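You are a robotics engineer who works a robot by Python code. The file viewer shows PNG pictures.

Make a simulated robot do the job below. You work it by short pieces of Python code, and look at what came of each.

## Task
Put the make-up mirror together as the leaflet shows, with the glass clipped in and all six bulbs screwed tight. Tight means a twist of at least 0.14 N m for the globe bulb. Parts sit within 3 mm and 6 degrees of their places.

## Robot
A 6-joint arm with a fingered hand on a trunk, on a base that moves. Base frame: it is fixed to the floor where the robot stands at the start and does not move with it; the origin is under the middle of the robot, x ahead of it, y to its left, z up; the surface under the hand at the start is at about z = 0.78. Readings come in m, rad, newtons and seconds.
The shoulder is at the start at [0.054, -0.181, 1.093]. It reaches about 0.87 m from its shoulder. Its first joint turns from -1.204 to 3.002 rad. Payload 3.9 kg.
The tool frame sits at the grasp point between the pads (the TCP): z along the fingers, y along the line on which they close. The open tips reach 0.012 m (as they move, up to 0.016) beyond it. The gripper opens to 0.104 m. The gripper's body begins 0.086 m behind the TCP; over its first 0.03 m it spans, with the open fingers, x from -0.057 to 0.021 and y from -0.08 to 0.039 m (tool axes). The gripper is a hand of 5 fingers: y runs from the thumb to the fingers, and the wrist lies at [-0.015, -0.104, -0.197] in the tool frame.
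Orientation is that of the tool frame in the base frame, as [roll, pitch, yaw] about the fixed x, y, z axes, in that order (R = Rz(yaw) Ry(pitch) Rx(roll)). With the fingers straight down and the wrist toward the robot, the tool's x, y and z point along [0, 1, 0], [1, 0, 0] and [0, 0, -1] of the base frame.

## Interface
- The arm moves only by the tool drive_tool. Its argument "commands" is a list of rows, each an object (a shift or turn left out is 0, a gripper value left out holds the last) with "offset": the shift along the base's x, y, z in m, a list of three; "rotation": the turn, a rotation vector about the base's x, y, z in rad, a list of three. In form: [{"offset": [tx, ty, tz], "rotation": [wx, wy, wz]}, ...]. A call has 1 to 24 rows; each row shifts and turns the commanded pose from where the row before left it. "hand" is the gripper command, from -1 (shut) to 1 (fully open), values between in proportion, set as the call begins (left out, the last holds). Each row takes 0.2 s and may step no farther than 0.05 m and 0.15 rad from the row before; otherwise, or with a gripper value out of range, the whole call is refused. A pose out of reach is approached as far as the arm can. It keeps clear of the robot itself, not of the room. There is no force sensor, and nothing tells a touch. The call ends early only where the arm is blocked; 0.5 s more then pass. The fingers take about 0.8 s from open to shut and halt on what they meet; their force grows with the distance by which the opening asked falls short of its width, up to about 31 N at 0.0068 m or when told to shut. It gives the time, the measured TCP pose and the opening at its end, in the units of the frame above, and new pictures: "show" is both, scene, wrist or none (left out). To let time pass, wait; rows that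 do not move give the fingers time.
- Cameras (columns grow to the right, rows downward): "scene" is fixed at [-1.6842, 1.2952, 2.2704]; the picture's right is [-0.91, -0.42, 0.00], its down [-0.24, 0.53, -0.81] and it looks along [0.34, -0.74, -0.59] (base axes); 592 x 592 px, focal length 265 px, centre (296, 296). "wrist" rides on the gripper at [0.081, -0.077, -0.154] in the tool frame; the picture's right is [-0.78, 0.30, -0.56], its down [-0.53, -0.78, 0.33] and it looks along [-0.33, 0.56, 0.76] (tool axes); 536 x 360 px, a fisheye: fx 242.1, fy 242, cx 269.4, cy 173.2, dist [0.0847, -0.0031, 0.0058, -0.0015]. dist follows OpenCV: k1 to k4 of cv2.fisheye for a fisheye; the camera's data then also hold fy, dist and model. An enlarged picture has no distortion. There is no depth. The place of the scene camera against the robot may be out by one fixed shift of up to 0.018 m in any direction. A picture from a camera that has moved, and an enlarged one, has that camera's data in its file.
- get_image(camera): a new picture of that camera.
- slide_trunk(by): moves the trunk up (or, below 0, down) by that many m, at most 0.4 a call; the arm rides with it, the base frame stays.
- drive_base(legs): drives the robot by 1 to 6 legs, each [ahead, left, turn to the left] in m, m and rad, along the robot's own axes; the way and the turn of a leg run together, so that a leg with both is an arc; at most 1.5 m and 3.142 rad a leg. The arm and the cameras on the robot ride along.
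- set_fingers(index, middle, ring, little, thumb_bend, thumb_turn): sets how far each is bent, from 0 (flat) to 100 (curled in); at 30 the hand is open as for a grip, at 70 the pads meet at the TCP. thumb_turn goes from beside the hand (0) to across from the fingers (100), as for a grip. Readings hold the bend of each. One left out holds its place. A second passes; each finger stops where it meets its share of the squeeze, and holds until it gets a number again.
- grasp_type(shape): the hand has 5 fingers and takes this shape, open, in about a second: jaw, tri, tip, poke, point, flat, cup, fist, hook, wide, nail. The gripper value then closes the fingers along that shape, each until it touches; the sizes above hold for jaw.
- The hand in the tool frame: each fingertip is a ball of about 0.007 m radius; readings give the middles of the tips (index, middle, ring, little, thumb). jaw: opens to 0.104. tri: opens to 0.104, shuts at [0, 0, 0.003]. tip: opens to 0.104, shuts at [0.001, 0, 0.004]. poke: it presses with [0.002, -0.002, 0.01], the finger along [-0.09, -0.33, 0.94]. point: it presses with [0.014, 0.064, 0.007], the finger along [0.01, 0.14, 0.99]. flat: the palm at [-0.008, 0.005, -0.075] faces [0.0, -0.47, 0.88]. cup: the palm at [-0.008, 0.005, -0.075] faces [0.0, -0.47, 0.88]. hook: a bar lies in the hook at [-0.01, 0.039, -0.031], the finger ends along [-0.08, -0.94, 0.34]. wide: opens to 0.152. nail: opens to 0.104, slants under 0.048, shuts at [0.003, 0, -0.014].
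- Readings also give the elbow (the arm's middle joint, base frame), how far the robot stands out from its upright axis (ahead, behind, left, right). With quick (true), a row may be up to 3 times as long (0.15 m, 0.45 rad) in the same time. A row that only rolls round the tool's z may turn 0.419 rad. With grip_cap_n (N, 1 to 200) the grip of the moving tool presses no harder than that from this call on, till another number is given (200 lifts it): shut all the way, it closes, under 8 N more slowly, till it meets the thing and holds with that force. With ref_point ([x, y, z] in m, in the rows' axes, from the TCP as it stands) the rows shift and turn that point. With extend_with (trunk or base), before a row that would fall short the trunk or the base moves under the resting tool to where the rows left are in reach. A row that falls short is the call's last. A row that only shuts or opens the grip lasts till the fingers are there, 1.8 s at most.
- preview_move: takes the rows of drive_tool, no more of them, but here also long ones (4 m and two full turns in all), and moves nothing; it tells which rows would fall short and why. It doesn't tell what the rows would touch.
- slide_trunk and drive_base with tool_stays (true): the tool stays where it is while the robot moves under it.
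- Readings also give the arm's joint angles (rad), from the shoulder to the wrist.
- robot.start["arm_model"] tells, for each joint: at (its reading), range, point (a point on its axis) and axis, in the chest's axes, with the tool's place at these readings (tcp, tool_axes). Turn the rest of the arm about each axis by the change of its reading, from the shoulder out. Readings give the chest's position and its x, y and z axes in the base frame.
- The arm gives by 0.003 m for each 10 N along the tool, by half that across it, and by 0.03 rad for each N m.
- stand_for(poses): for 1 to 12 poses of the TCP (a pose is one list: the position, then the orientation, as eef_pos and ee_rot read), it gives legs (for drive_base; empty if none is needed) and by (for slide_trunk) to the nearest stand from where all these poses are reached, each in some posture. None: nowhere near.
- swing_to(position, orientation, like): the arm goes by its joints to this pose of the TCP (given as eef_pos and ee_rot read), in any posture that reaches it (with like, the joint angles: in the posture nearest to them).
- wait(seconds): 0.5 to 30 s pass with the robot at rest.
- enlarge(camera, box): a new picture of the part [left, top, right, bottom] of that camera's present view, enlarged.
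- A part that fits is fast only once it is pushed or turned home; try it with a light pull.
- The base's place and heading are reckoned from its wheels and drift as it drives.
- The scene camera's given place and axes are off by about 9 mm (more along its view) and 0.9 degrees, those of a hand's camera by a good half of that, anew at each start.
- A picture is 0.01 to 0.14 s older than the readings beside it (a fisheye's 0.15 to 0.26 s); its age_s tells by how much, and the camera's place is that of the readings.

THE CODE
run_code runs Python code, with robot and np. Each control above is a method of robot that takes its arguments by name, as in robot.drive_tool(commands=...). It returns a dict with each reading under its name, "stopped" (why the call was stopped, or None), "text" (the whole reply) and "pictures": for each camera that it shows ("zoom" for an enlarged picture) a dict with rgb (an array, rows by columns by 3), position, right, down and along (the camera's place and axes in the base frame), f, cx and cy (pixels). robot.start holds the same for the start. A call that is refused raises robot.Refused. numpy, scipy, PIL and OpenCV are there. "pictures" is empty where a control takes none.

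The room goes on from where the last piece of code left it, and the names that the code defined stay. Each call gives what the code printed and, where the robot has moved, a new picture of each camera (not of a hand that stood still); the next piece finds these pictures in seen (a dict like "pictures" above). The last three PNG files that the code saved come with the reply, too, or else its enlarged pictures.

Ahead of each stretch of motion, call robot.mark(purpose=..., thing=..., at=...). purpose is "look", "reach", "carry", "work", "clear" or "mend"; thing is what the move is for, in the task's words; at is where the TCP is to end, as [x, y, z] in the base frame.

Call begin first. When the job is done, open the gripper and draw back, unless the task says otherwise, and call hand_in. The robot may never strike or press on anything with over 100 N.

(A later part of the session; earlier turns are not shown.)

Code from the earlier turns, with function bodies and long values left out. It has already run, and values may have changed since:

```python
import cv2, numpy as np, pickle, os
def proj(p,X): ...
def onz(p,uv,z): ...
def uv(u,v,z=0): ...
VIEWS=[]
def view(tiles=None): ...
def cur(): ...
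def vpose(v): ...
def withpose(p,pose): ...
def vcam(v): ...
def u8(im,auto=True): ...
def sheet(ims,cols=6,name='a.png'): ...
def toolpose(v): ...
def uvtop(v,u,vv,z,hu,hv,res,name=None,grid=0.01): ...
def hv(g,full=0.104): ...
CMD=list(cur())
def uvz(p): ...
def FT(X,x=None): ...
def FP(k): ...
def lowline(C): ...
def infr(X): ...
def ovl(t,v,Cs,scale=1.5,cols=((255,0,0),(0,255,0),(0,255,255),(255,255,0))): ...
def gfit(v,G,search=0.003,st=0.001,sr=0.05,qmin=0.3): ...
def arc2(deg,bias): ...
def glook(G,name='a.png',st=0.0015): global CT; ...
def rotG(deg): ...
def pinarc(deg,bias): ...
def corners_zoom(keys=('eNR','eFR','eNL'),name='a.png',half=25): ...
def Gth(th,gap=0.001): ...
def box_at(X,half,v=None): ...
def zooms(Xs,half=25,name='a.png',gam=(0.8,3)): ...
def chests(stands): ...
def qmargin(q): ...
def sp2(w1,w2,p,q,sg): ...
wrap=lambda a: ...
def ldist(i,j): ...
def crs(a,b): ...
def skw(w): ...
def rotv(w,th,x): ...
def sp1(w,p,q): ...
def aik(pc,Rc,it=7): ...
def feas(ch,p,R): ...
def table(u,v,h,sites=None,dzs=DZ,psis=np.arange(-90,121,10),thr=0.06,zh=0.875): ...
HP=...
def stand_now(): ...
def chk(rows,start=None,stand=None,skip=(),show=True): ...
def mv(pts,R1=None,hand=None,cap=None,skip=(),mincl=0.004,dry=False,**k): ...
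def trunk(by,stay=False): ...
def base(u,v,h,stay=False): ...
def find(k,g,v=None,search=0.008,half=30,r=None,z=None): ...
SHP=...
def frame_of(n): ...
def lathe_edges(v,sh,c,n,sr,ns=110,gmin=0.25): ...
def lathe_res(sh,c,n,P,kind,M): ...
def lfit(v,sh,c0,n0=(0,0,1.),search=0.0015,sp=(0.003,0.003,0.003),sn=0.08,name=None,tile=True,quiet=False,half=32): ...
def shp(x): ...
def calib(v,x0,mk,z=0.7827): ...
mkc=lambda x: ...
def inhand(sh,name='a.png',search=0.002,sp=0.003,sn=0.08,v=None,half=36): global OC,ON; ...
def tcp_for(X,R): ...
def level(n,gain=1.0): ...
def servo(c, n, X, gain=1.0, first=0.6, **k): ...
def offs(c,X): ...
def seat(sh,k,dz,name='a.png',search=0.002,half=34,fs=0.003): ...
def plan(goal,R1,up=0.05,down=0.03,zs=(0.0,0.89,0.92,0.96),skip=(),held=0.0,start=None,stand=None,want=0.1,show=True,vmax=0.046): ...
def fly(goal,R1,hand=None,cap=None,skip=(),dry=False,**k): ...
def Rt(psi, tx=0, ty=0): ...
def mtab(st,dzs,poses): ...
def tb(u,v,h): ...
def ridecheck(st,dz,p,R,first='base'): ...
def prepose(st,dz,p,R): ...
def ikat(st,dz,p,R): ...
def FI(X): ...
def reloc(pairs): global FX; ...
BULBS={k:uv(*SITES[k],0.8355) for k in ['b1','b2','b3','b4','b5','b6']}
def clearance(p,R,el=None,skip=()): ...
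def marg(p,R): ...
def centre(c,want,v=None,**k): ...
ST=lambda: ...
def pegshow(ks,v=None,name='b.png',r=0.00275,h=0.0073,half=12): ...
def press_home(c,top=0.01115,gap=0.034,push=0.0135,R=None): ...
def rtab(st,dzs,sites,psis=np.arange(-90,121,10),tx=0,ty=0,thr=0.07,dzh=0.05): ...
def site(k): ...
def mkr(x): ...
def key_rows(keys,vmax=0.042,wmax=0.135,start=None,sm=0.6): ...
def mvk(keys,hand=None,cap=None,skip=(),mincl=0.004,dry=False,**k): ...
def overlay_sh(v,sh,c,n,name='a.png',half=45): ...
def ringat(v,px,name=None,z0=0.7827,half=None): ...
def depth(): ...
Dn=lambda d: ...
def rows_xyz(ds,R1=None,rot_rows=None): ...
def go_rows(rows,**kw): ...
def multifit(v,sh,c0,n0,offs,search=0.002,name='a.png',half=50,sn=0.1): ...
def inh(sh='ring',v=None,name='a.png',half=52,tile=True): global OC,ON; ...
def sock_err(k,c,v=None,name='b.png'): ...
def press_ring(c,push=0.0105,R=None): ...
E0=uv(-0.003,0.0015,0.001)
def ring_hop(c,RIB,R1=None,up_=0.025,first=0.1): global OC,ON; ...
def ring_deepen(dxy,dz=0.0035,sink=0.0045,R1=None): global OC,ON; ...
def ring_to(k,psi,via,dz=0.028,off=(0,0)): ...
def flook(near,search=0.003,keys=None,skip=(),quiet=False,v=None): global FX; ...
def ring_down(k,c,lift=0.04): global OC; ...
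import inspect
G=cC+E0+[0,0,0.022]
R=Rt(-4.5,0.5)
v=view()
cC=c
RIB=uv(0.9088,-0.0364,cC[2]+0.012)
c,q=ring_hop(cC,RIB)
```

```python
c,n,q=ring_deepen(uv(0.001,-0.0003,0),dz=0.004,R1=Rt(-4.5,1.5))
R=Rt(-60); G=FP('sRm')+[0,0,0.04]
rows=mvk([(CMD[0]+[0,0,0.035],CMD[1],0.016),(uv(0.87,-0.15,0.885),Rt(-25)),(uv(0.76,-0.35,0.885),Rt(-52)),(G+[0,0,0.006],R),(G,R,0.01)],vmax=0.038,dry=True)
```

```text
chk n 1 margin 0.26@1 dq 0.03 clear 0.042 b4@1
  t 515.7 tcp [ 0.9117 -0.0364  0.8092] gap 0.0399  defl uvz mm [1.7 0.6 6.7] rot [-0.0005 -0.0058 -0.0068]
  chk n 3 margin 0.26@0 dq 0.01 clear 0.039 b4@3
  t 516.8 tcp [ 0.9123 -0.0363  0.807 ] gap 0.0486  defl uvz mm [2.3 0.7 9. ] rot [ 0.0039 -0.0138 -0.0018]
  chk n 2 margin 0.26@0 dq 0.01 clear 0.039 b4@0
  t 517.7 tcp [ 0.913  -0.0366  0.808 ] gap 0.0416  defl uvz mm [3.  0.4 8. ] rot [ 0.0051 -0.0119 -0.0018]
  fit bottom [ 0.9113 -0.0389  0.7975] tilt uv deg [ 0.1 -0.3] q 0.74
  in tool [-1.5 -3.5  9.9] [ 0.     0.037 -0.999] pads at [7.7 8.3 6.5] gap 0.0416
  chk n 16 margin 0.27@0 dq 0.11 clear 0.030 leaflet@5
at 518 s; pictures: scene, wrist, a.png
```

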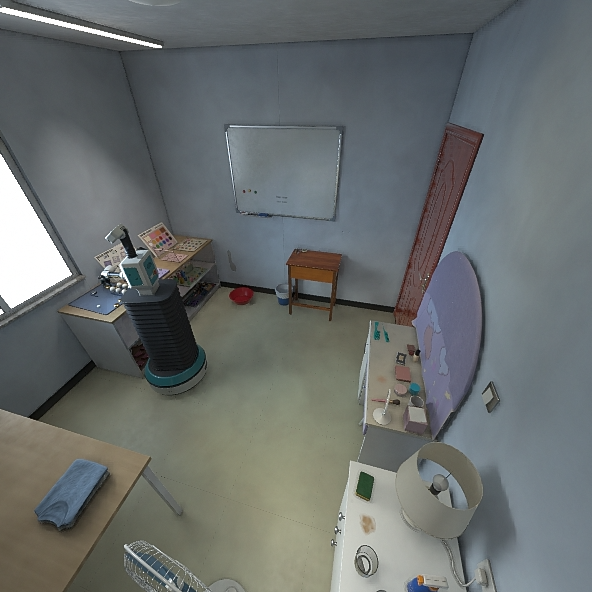

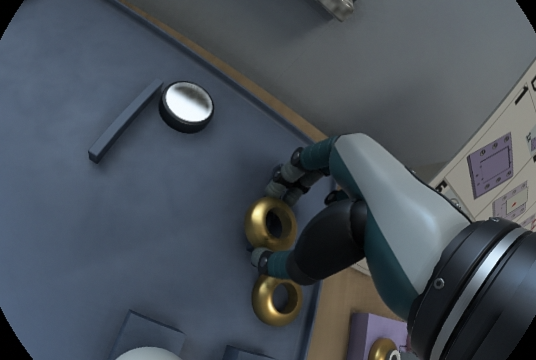

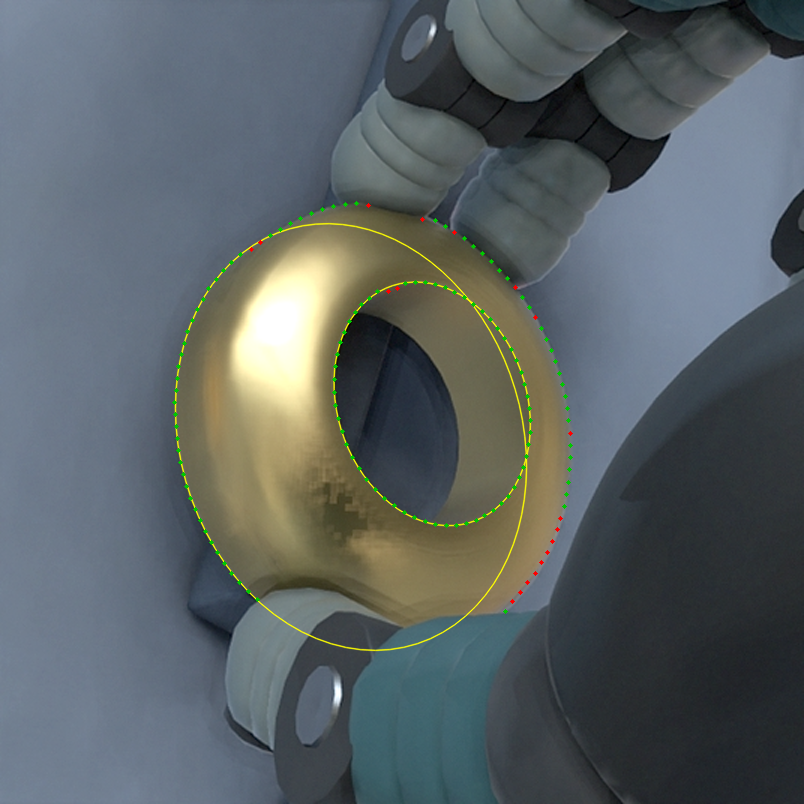

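```python
print(SHP['ring']['prof'])
for i in range(len(VIEWS)-22,len(VIEWS)):
    w=VIEWS[i]; r=w['r']; print(i,r['time'],uvz(np.array(r['eef_pos'])).round(4),r['finger_gap'],(np.array(r['fingertips'])[[0,1,4]]*1000).round(1).tolist(),len(w['tiles']))
```

```text
[(0.02376, 0), (0.02376, 0.008), (0.0213, 0.0108), (0.01297, 0.01394)]
206 467.3 [ 0.8037 -0.4336  0.8163] 0.0405 [[10.0, 29.2, 4.2], [-8.1, 27.9, 3.6], [0.2, -28.1, 2.7]] 1
207 468.6 [ 0.8035 -0.4335  0.816 ] 0.0543 [[8.5, 34.7, 4.4], [-9.1, 34.1, 4.2], [0.1, -36.2, 2.0]] 3
208 472.0 [ 0.8044 -0.4339  0.8261] 0.0285 [[7.8, 21.5, 4.1], [-7.8, 17.1, 0.8], [0.4, -22.8, 2.9]] 0
209 475.8 [ 0.8041 -0.4335  0.8173] 0.0433 [[8.8, 29.2, 3.4], [-9.2, 27.5, 4.3], [0.2, -28.7, 2.4]] 3
210 476.6 [ 0.804  -0.4326  0.8239] 0.0432 [[8.5, 29.1, 4.5], [-9.2, 27.5, 4.3], [0.2, -28.7, 2.4]] 3
211 479.6 [ 0.8047 -0.4327  0.8567] 0.0537 [[8.7, 33.9, 3.9], [-8.7, 33.6, 4.4], [0.5, -34.9, 3.5]] 3
212 483.6 [ 0.9948 -0.0514  0.8325] 0.0003 [[8.6, 2.2, 3.6], [-7.6, 1.5, 3.1], [0.3, -5.0, 1.6]] 2
213 487.1 [ 0.9249 -0.0031  0.8097] 0.0003 [[8.6, 2.2, 3.6], [-7.6, 1.5, 3.1], [0.3, -5.0, 1.6]] 1
214 489.2 [0.9211 0.0062 0.8052] 0.0548 [[8.4, 33.5, 4.6], [-8.9, 34.7, 4.4], [0.4, -36.4, 3.7]] 9
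215 492.1 [ 0.9342 -0.0008  0.7961] 0.0407 [[9.4, 25.1, 4.1], [-8.2, 25.3, 4.3], [0.2, -31.8, 2.7]] 1
216 494.8 [ 0.9087 -0.0352  0.8101] 0.04 [[8.5, 25.5, 4.6], [-8.7, 26.3, 3.8], [0.2, -31.8, 2.7]] 1
217 497.5 [ 0.9101 -0.0347  0.8037] 0.0399 [[7.7, 26.9, 4.1], [-9.2, 27.1, 4.3], [0.3, -28.1, 4.3]] 1
218 500.4 [ 0.8124 -0.2088  0.8555] 0.0411 [[7.7, 26.9, 4.1], [-9.2, 27.1, 4.3], [0.2, -27.7, 3.6]] 3
219 502.4 [ 0.8129 -0.2071  0.8294] 0.0419 [[8.5, 27.6, 3.5], [-9.2, 27.1, 4.3], [-0.3, -29.7, 2.5]] 7
220 503.9 [ 0.812  -0.2078  0.8174] 0.041 [[10.2, 28.4, 3.7], [-9.2, 27.1, 4.3], [-0.3, -29.7, 2.5]] 1
221 506.1 [ 0.813  -0.2097  0.8546] 0.0547 [[9.1, 34.0, 3.6], [-9.0, 34.3, 4.2], [0.4, -34.4, 2.7]] 3
222 506.1 [ 0.813  -0.2097  0.8546] 0.0547 [[9.1, 34.0, 3.6], [-9.0, 34.3, 4.2], [0.4, -34.4, 2.7]] 0
223 506.1 [ 0.813  -0.2097  0.8546] 0.0547 [[9.1, 34.0, 3.6], [-9.0, 34.3, 4.2], [0.4, -34.4, 2.7]] 2
224 510.9 [0.8853 0.0446 0.808 ] 0.0546 [[9.1, 34.0, 3.6], [-9.0, 34.3, 4.2], [-0.4, -35.6, 3.4]] 1
225 512.7 [0.8877 0.0459 0.7973] 0.0431 [[9.2, 27.2, 3.6], [-9.5, 27.2, 3.8], [-0.3, -32.9, 2.5]] 1
226 515.0 [ 0.9104 -0.0365  0.8109] 0.0397 [[8.7, 24.7, 4.0], [-10.1, 26.2, 4.7], [0.1, -32.5, 3.2]] 1
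227 517.7 [ 0.913  -0.0366  0.808 ] 0.0416 [[7.3, 24.0, 3.2], [-9.3, 25.6, 2.7], [0.6, -31.0, 2.4]] 1
at 518 s; pictures: none, as the robot has not moved
```

```python
ims=[u8(VIEWS[i]['tiles'][0]['rgb'].astype(float)**0.7*5.5) for i in (216,217,226,227)]
sheet(ims,cols=2,name='a.png')
for i in (216,217,226,227):
    w=VIEWS[i]; p_,R_=toolpose(w); c,n,q=multifit(w,'ring',p_+R_@np.array([0,-0.002,0.009]),np.array([0,0,1.]),[R_@np.array(o)*.001 for o in[(0,0,0),(0,0,-3),(0,0,3),(0,2,-3),(0,-2,3)]],name=None,half=52)
    T=np.array(w['r']['fingertips'])[[0,1,4]]@R_.T+p_; print(i,'tips',np.array([uvz(t) for t in T]).round(4).tolist(),((T-c)@n*1000).round(1), (((c-p_)@R_)*1000).round(1))
print(uvz(CMD[0]), uvz(cur()[0]))
```

```text
fit bottom [ 0.9069 -0.0354  0.7977] tilt uv deg [-0.2 -0.2] q 0.74
216 tips [[0.9355, -0.0293, 0.8056], [0.9351, -0.0465, 0.8064], [0.8778, -0.0333, 0.8068]] [7.7 8.6 9.1] [ 0.3 -2.7 12.1]
  fit bottom [ 0.9096 -0.0354  0.7989] tilt uv deg [ 0.5 -1.1] q 0.84
217 tips [[0.9371, -0.0309, 0.8004], [0.9361, -0.0478, 0.8003], [0.8817, -0.0344, 0.7984]] [ 1.6  1.8 -0.8] [ 1.2 -0.3  4.7]
  fit bottom [ 0.9072 -0.038   0.7983] tilt uv deg [-0.3 -0.2] q 0.74
226 tips [[0.9363, -0.0315, 0.8066], [0.9362, -0.0504, 0.8059], [0.8786, -0.0353, 0.8071]] [8.1 7.5 8.9] [-0.2 -3.8 12.1]
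  fit bottom [ 0.9113 -0.0389  0.7975] tilt uv deg [ 0.1 -0.3] q 0.74
227 tips [[0.9392, -0.0324, 0.8053], [0.9394, -0.049, 0.8057], [0.8838, -0.0346, 0.8041]] [7.7 8.3 6.5] [-1.5 -3.5  9.9]
[ 0.91  -0.037  0.8  ] [ 0.913  -0.0366  0.808 ]
at 518 s; pictures: a.png
```

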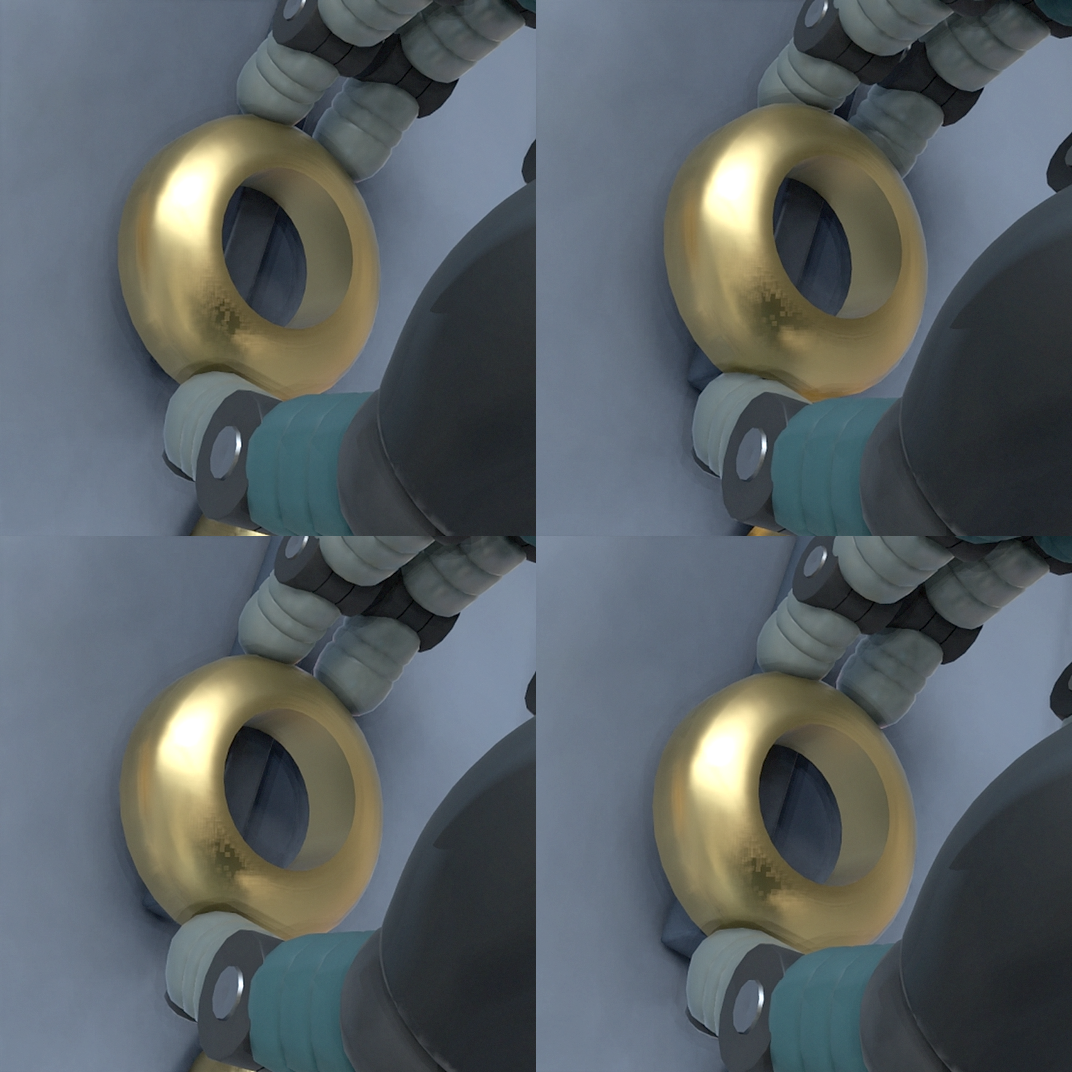

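```python
robot.mark(purpose='mend',thing='collar',at=[float(x) for x in CMD[0]+uv(-0.003,0.0032,0)])
go_rows(rows_xyz([[0,0,0.005],uv(-0.003,0.0034,0.001),[0,0,-0.002]]))
c,n,q=inh(name='b.png')
uvtop(VIEWS[-1],0.91,-0.036,0.7975,0.04,0.04,0.00012,name='a.png')
```

```text
chk n 3 margin 0.27@0 dq 0.03 clear 0.039 b4@0
  t 518.8 tcp [ 0.909  -0.0328  0.8061] gap 0.0413  defl uvz mm [2.  0.8 2.1] rot [ 0.0015  0.0055 -0.0067]
  fit bottom [ 0.906  -0.037   0.7968] tilt uv deg [-0.   0.1] q 0.76
  in tool [-1.6 -3.5  9.3] [ 0.003  0.02  -1.   ] pads at [5.2 7.2 6.6] gap 0.0413
at 519 s; pictures: scene, wrist, b.png, a.png
```

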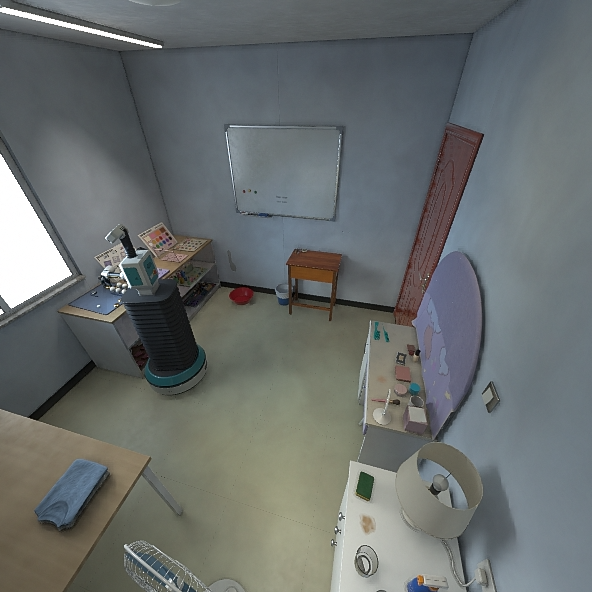

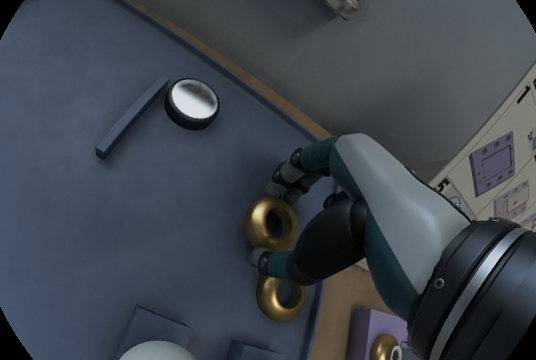

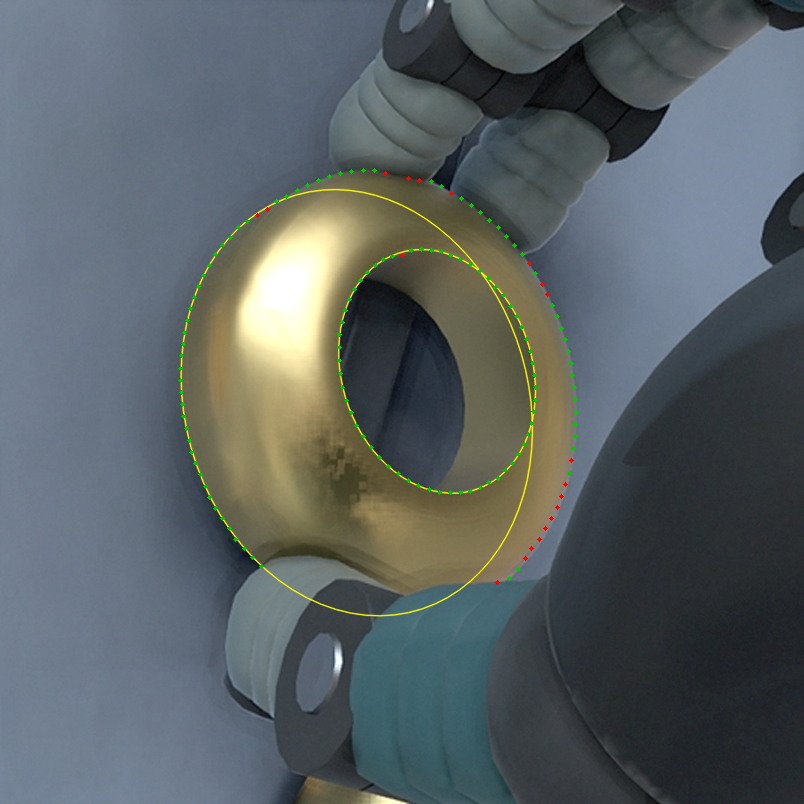

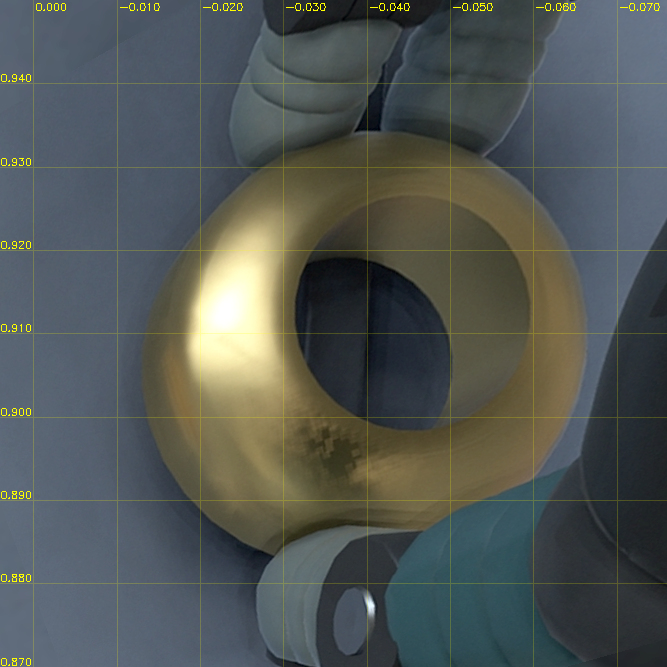

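```python
go_rows(rows_xyz([[0,0,0],[0,0,-0.003],[0,0,-0.003]]),hand=hv(0.051))
go_rows(rows_xyz([[0,0,0.002],[0,0,0]]),hand=hv(0.0405),grip_cap_n=10)
OC=np.array([0,-0.0005,0.006]); ON=np.array([0,0,-1.]); c,n,q=inh()
```

```text
chk n 3 margin 0.28@3 dq 0.01 clear 0.037 b4@3
  t 520.3 tcp [ 0.9092 -0.0329  0.8029] gap 0.0493  defl uvz mm [2.3 0.7 4.9] rot [-0.0001 -0.0014 -0.0048]
  chk n 2 margin 0.28@0 dq 0.01 clear 0.037 b4@0
  t 521.2 tcp [ 0.9091 -0.0328  0.8031] gap 0.0411  defl uvz mm [2.1 0.8 3.1] rot [ 0.0011  0.0015 -0.0078]
  fit bottom [ 0.909  -0.0374  0.797 ] tilt uv deg [-0.  -0.7] q 0.79
  in tool [-1.8 -0.5  6.6] [-0.012  0.023 -1.   ] pads at [3.5 4.  3. ] gap 0.0411
at 521 s; pictures: scene, wrist, a.png
```

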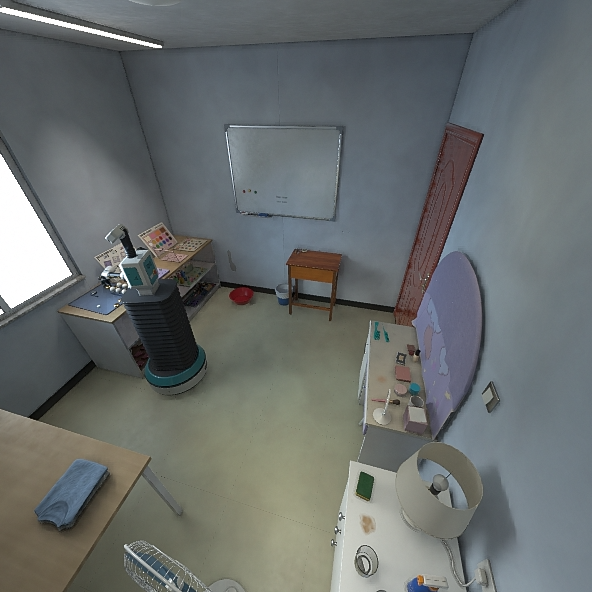

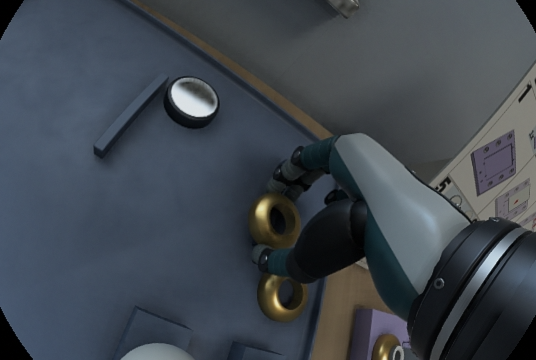

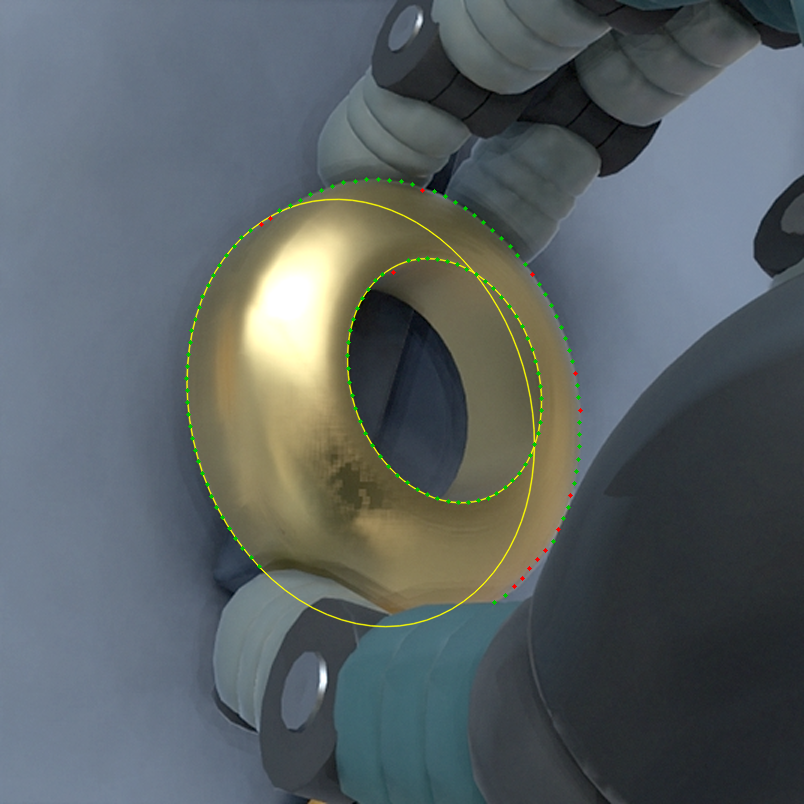

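```python
c,n,q=ring_to('sRm',-60,via=[(uv(0.87,-0.15,0.885),Rt(-25)),(uv(0.76,-0.35,0.885),Rt(-52))])
```

```text
chk n 17 margin 0.29@0 dq 0.10 clear 0.034 leaflet@6
  t 525.1 tcp [ 0.7091 -0.4306  0.8605] gap 0.0383  defl uvz mm [ 2.1 -1.1  3. ] rot [ 0.0022  0.002  -0.002 ]
frame ['sRf', 'sRm', 'sRn', 'oNRoFR', 'oFRoFL'] rms 0.63 shift uvz mm [-19.2 -28.3  -0.2] rot deg [-0.13 -0.17 -1.86]
  fit bottom [ 0.7065 -0.4323  0.8524] tilt uv deg [ 0.3 -0.9] q 0.74
  in tool [-3.3 -1.6  6.8] [-0.015  0.037 -0.999] pads at [4.4 2.8 2.2] gap 0.0383
  socket fit (array([-0.0001, -0.0005,  0.    ]), np.float64(0.5)) [-2.2 -0.7 31.3]
  chk n 4 margin 0.31@0 dq 0.05 clear 0.167 leaflet@4
  t 526.3 tcp [ 0.7108 -0.4296  0.8308] gap 0.0383  defl uvz mm [ 1.7 -1.   1.5] rot [ 0.0052  0.0048 -0.0028]
frame ['sRf', 'sRn', 'oNRoFR', 'oFRoFL'] rms 0.20 shift uvz mm [-21.3 -28.   -0.1] rot deg [-0.06 -0.07 -1.82]
  fit bottom [ 0.7066 -0.431   0.8255] tilt uv deg [ 0.2 -0.3] q 0.73
  in tool [-3.2 -1.7  6.8] [-0.018  0.038 -0.999] pads at [4.3 2.8 2.1] gap 0.0383
  err to socket [-0.01  0.32  4.4 ]
at 526 s; pictures: scene, wrist, a.png, b.png
```

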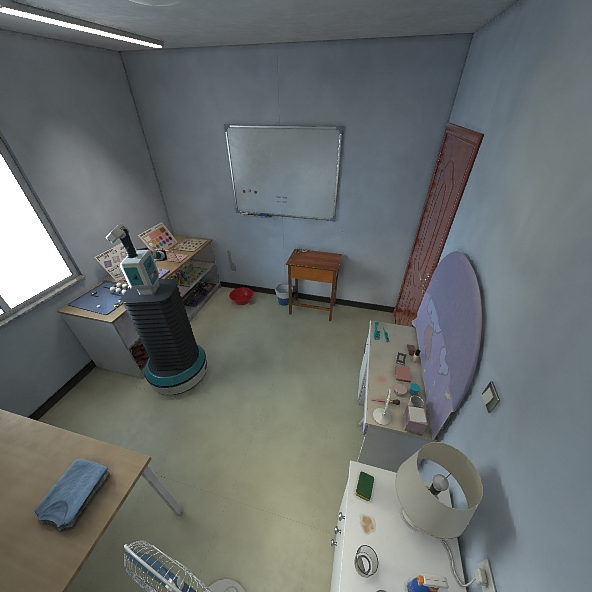

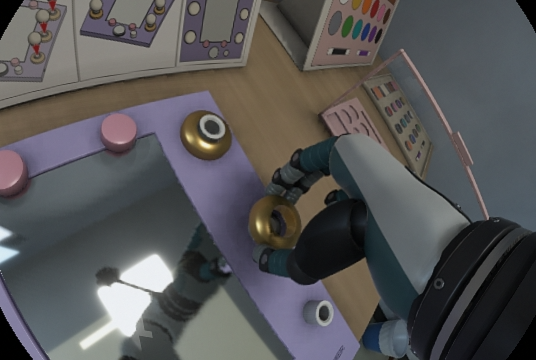

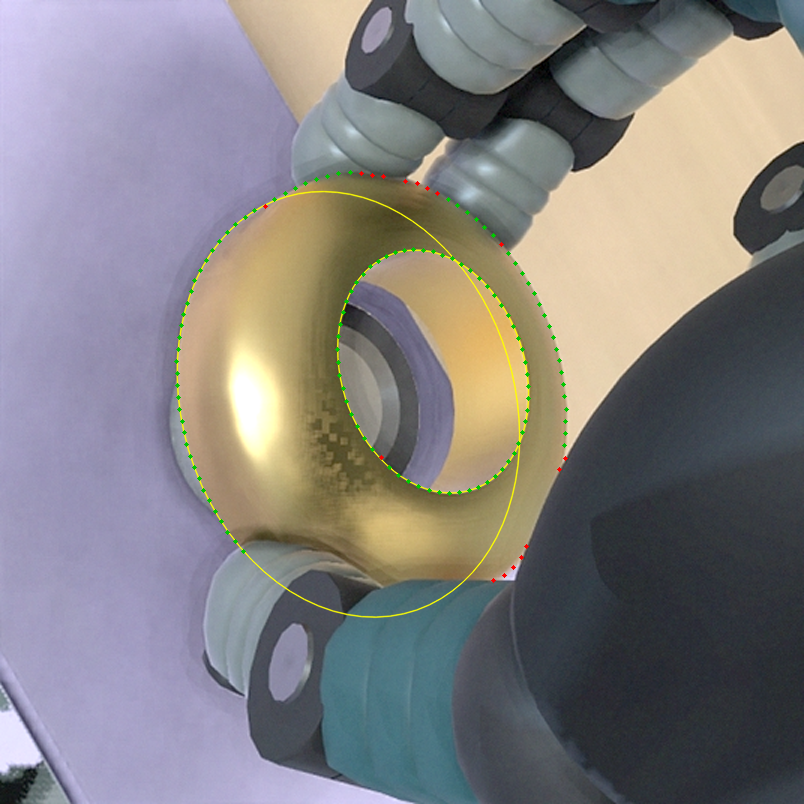

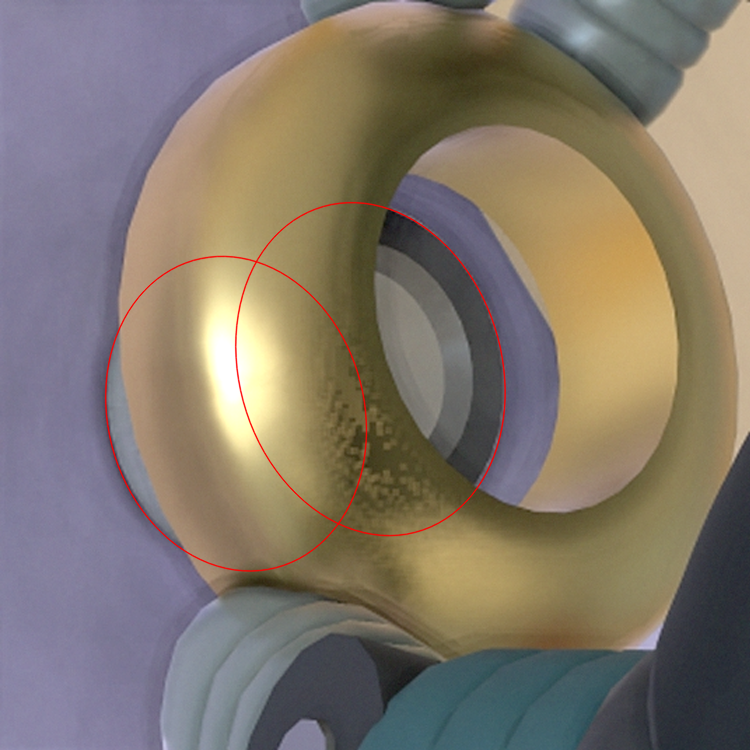

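```python
c,n,q=ring_down('sRm',c)
```

```text
chk n 5 margin 0.38@5 dq 0.02 clear 0.161 leaflet@5
  t 527.5 tcp [ 0.7093 -0.4294  0.8169] gap 0.0384  defl uvz mm [ 0.2 -0.5  3.3] rot [ 0.0062  0.003  -0.0028]
  fit bottom [ 0.7057 -0.4307  0.8102] tilt uv deg [ 0.1 -0.5] q 0.69
  in tool [-3.1 -1.9  6.4] [-0.019  0.04  -0.999] pads at [4.  2.5 1.7] gap 0.0384
  above the frame 6.8 mm
  chk n 2 margin 0.34@2 dq 0.09 clear 0.161 leaflet@0
  t 529.9 tcp [ 0.7096 -0.4304  0.8561] gap 0.0545  defl uvz mm [ 0.5 -1.4  2.5] rot [ 0.004   0.0029 -0.0008]
frame ['sRf', 'sRm', 'sRn', 'oNRoFR', 'oFRoFL'] rms 0.16 shift uvz mm [-19.2 -27.8   0.9] rot deg [-0.02 -0.01 -1.97]
  fit bottom [ 0.7085 -0.4313  0.8055] tilt uv deg [-0.1 -0.8] q 0.68
  seat: du 0.11 dv -0.24 dz 1.13 mm, tilt 0.8 deg
at 530 s; pictures: scene, wrist, a.png
```

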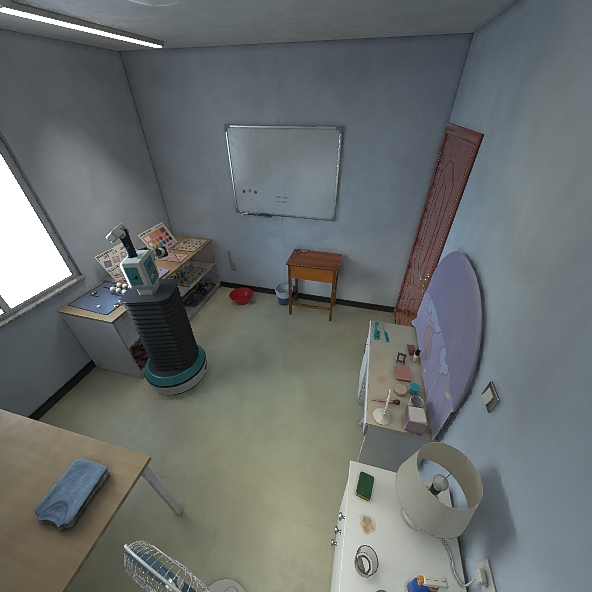

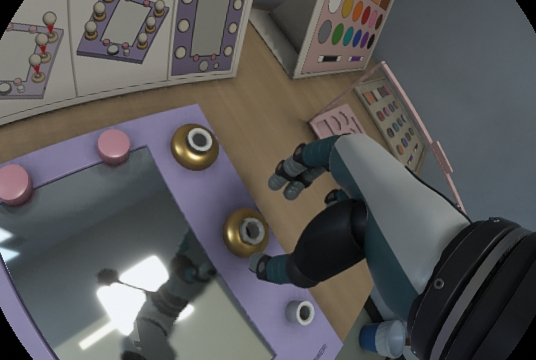

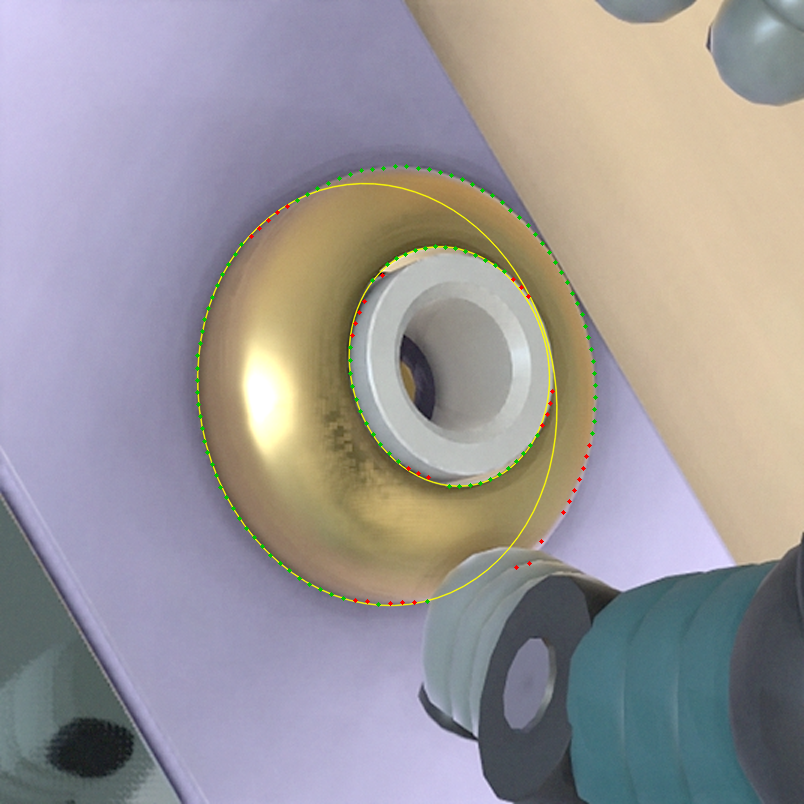

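```python
w=VIEWS[222]
a=uvtop(w,0.84,-0.06,0.7845,0.08,0.06,0.0002,name='a.png')
w=VIEWS[225]
a=uvtop(w,0.84,-0.06,0.7845,0.08,0.06,0.0002,name='b.png')
print(uvz(vcam(VIEWS[222])['position']),uvz(vcam(VIEWS[225])['position']))
for ps in(-4.5,10,20,30): print(ps,ikat(ST(),0.17,uv(0.858,-0.07,0.795),Rt(ps,0.5)))
```

```text
[ 0.8258 -0.0847  1.0065] [0.8157 0.1397 0.9514]
-4.5 ok 1 m 0.47 q [ 0.41  0.44  0.    1.13  0.24 -0.94  0.27] elbow [ 0.441 -0.046  1.007] clear (np.float64(-0.007462672050402172), 'b4')
10 ok 1 m 0.46 q [ 0.42  0.5   0.    1.11  0.5  -0.93 -0.08] elbow [ 0.446 -0.061  1.016] clear (np.float64(-0.003220011784901007), 'b4')
20 ok 1 m 0.43 q [ 0.46  0.53  0.    1.06  0.68 -0.96 -0.34] elbow [ 0.455 -0.068  1.026] clear (np.float64(0.002686765193018248), 'b4')
30 ok 1 m 0.38 q [ 0.52  0.55  0.    0.98  0.83 -1.01 -0.61] elbow [ 0.469 -0.07   1.04 ] clear (np.float64(0.010052629060769779), 'b4')
at 530 s; pictures: a.png, b.png
```

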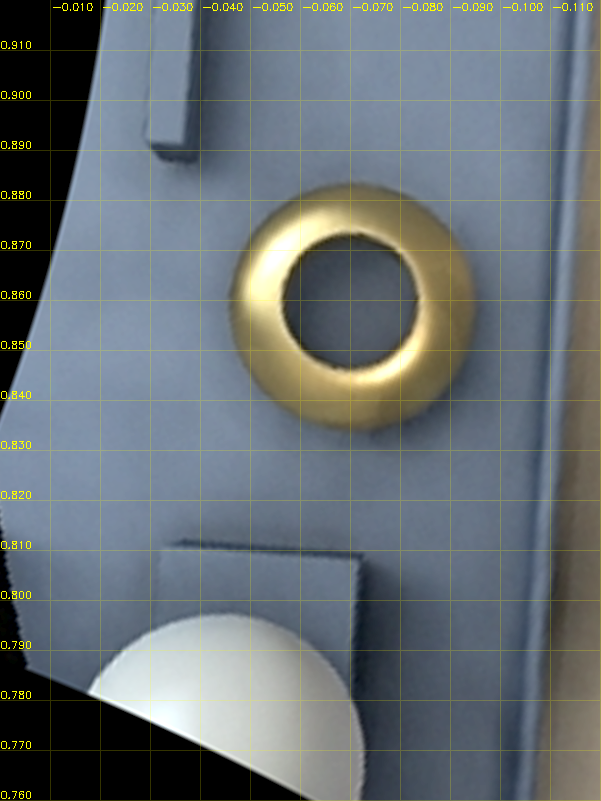

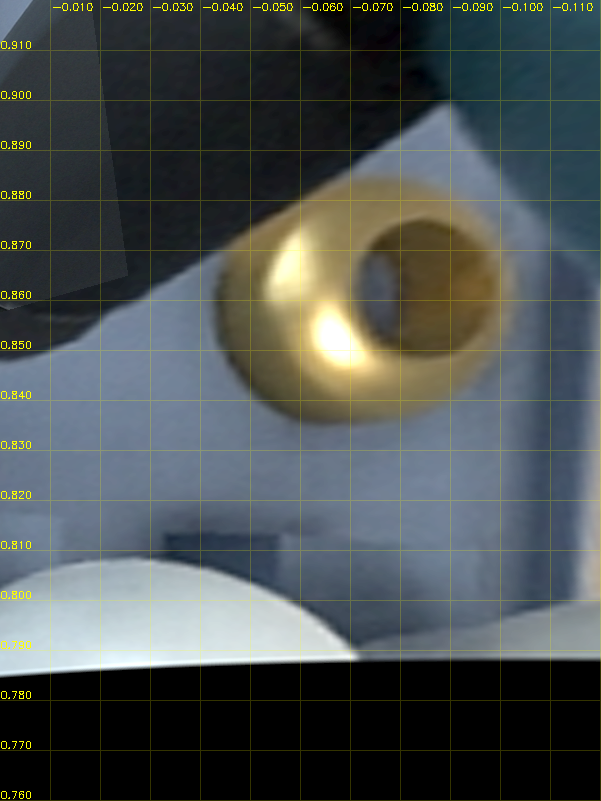

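```python
cD=uv(0.858,-0.0705,0.7835); G=cD+E0+[0,0,0.03]; R=Rt(17,0.5)
robot.mark(purpose='reach',thing='collar',at=[float(x) for x in cD+[0,0,0.012]])
mvk([(uv(0.76,-0.33,0.895),Rt(-42)),(uv(0.85,-0.12,0.895),Rt(8)),(G+[0,0,0.045],R),(G,R,0.018)],hand=hv(.055),cap=10,mincl=0.002)
v=view(); cD,n,q=lfit(v,'ring',cD,search=0.004,sn=0.01,sp=(0.004,0.004,0.0015),name='a.png',half=55)
uvtop(v,0.85,-0.06,0.7947,0.09,0.07,0.00025,name='b.png')
```

```text
chk n 15 margin 0.29@3 dq 0.17 clear 0.008 b4@14
  t 533.2 tcp [ 0.8569 -0.0696  0.8183] gap 0.0544  defl uvz mm [ 1.9 -0.6  3.8] rot [-0.0014  0.0081  0.    ]
  fit bottom [ 0.8581 -0.0697  0.7817] tilt uv deg [ 0.1 -0. ] q 0.89
at 533 s; pictures: scene, wrist, a.png, b.png
```

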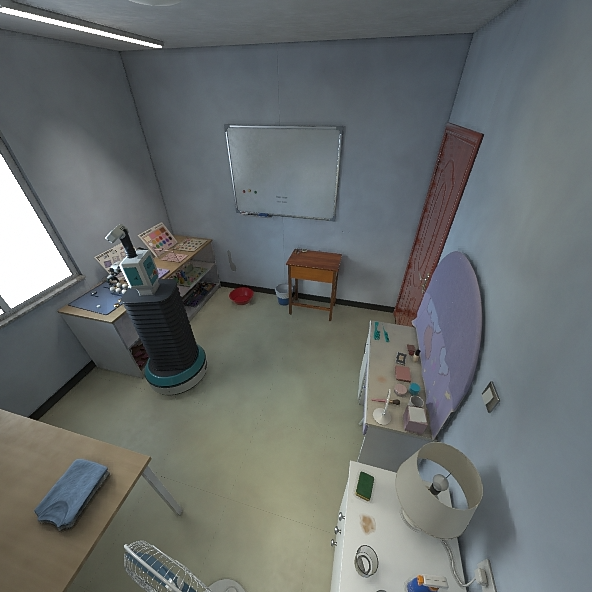

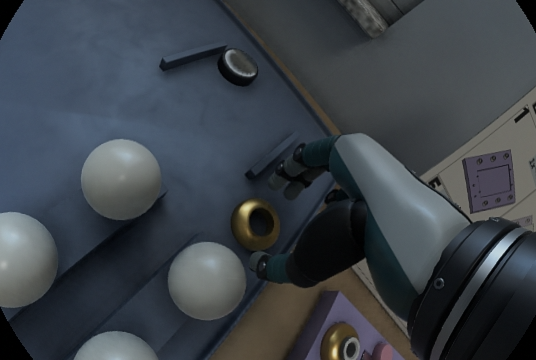

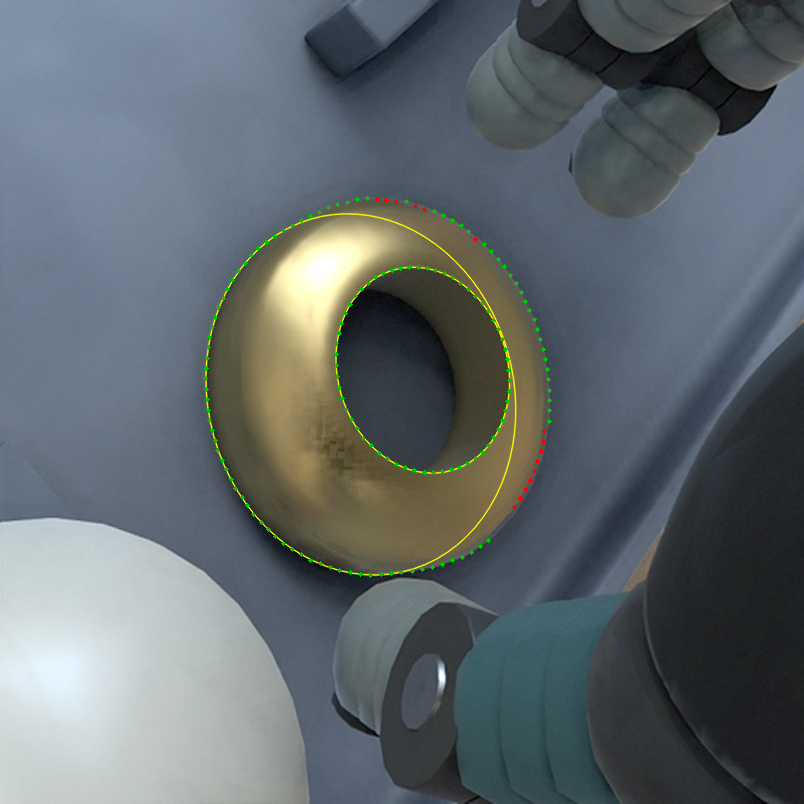

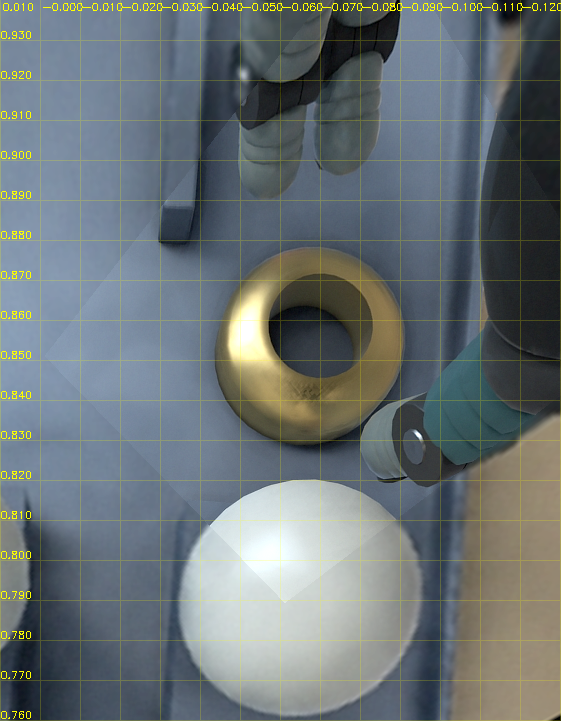

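```python
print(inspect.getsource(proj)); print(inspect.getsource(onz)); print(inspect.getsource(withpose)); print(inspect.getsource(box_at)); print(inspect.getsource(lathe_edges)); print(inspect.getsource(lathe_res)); print(SHP['ring']); print(HP.round(3)); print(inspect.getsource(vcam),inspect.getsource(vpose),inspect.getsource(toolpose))
zooms([FT(BULBS['b4']),FT(BULBS['b1']),uv(0.981,0.067,0.79)],half=50,name='a.png')
```

```text
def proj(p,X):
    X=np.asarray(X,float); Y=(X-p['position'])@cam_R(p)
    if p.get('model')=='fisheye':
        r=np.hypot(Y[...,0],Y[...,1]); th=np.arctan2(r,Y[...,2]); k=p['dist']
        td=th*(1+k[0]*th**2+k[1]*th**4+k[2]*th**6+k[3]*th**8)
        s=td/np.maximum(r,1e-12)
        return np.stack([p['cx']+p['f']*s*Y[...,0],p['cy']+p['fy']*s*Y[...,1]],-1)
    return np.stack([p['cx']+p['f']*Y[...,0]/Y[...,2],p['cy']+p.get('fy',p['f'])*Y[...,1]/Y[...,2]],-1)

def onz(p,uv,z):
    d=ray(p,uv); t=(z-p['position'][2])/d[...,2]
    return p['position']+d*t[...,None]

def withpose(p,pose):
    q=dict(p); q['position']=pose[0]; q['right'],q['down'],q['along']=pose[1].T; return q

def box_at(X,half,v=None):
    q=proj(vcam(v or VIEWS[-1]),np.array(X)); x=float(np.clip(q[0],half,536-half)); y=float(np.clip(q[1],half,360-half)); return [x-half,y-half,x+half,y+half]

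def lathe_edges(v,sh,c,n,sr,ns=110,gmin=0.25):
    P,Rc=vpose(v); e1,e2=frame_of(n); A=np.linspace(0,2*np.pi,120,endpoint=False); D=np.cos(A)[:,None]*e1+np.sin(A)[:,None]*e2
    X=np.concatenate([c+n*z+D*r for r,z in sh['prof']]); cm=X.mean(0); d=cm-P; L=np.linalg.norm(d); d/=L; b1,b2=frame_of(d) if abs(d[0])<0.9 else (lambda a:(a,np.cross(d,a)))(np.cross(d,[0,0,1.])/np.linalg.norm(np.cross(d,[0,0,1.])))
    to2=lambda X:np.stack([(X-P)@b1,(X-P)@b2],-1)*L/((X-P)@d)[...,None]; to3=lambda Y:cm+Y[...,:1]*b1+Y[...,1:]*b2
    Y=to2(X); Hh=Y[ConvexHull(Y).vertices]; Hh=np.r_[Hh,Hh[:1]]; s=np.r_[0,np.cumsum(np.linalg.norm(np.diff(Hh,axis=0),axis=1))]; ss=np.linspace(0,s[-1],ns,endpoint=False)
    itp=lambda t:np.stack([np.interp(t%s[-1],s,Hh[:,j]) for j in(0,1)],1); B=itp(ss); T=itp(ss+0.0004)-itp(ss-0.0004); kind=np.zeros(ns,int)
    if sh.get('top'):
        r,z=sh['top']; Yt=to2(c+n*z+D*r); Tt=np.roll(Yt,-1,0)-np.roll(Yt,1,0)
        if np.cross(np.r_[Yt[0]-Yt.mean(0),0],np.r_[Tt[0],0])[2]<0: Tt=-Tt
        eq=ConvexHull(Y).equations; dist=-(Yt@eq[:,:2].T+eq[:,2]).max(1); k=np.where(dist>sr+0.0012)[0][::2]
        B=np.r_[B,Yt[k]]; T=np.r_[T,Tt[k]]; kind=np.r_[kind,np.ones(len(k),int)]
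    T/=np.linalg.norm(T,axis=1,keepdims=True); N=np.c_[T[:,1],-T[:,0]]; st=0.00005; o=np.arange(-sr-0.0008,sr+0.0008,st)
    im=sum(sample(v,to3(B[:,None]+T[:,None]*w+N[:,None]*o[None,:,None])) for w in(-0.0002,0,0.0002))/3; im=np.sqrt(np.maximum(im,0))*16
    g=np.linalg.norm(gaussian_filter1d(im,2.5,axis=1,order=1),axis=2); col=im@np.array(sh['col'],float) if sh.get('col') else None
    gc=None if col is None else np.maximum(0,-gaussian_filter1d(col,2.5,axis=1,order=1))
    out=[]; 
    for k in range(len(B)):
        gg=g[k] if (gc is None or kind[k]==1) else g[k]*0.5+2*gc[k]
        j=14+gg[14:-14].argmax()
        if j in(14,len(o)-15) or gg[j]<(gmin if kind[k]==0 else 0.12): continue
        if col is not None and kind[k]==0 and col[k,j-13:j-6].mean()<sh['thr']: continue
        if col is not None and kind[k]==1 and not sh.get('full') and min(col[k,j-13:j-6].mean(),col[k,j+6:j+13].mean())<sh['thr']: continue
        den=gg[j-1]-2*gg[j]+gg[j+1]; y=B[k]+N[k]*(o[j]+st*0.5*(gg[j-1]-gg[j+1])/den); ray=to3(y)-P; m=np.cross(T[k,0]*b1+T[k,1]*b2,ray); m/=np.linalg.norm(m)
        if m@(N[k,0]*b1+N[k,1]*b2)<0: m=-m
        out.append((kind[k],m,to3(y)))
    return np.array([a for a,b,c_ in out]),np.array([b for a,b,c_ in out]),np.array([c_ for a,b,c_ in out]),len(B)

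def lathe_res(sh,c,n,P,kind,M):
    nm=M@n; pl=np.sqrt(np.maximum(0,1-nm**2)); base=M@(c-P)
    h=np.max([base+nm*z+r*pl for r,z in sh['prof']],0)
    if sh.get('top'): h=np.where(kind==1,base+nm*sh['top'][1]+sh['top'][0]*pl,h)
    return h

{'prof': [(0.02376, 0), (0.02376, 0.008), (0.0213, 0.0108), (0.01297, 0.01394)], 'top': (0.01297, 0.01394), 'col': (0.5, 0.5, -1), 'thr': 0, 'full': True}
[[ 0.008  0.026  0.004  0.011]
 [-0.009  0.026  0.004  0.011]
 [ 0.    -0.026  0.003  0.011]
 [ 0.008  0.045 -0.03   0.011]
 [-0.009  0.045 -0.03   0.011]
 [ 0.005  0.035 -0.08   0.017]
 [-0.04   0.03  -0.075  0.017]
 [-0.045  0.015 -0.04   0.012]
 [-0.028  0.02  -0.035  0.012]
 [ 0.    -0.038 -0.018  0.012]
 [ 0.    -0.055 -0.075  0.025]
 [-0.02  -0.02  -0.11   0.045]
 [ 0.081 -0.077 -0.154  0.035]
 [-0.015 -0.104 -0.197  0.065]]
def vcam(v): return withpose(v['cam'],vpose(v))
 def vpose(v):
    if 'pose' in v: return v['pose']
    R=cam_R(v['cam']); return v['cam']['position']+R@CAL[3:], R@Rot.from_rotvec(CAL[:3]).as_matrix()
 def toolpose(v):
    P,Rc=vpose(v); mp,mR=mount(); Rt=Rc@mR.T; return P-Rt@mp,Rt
at 533 s; pictures: a.png
```

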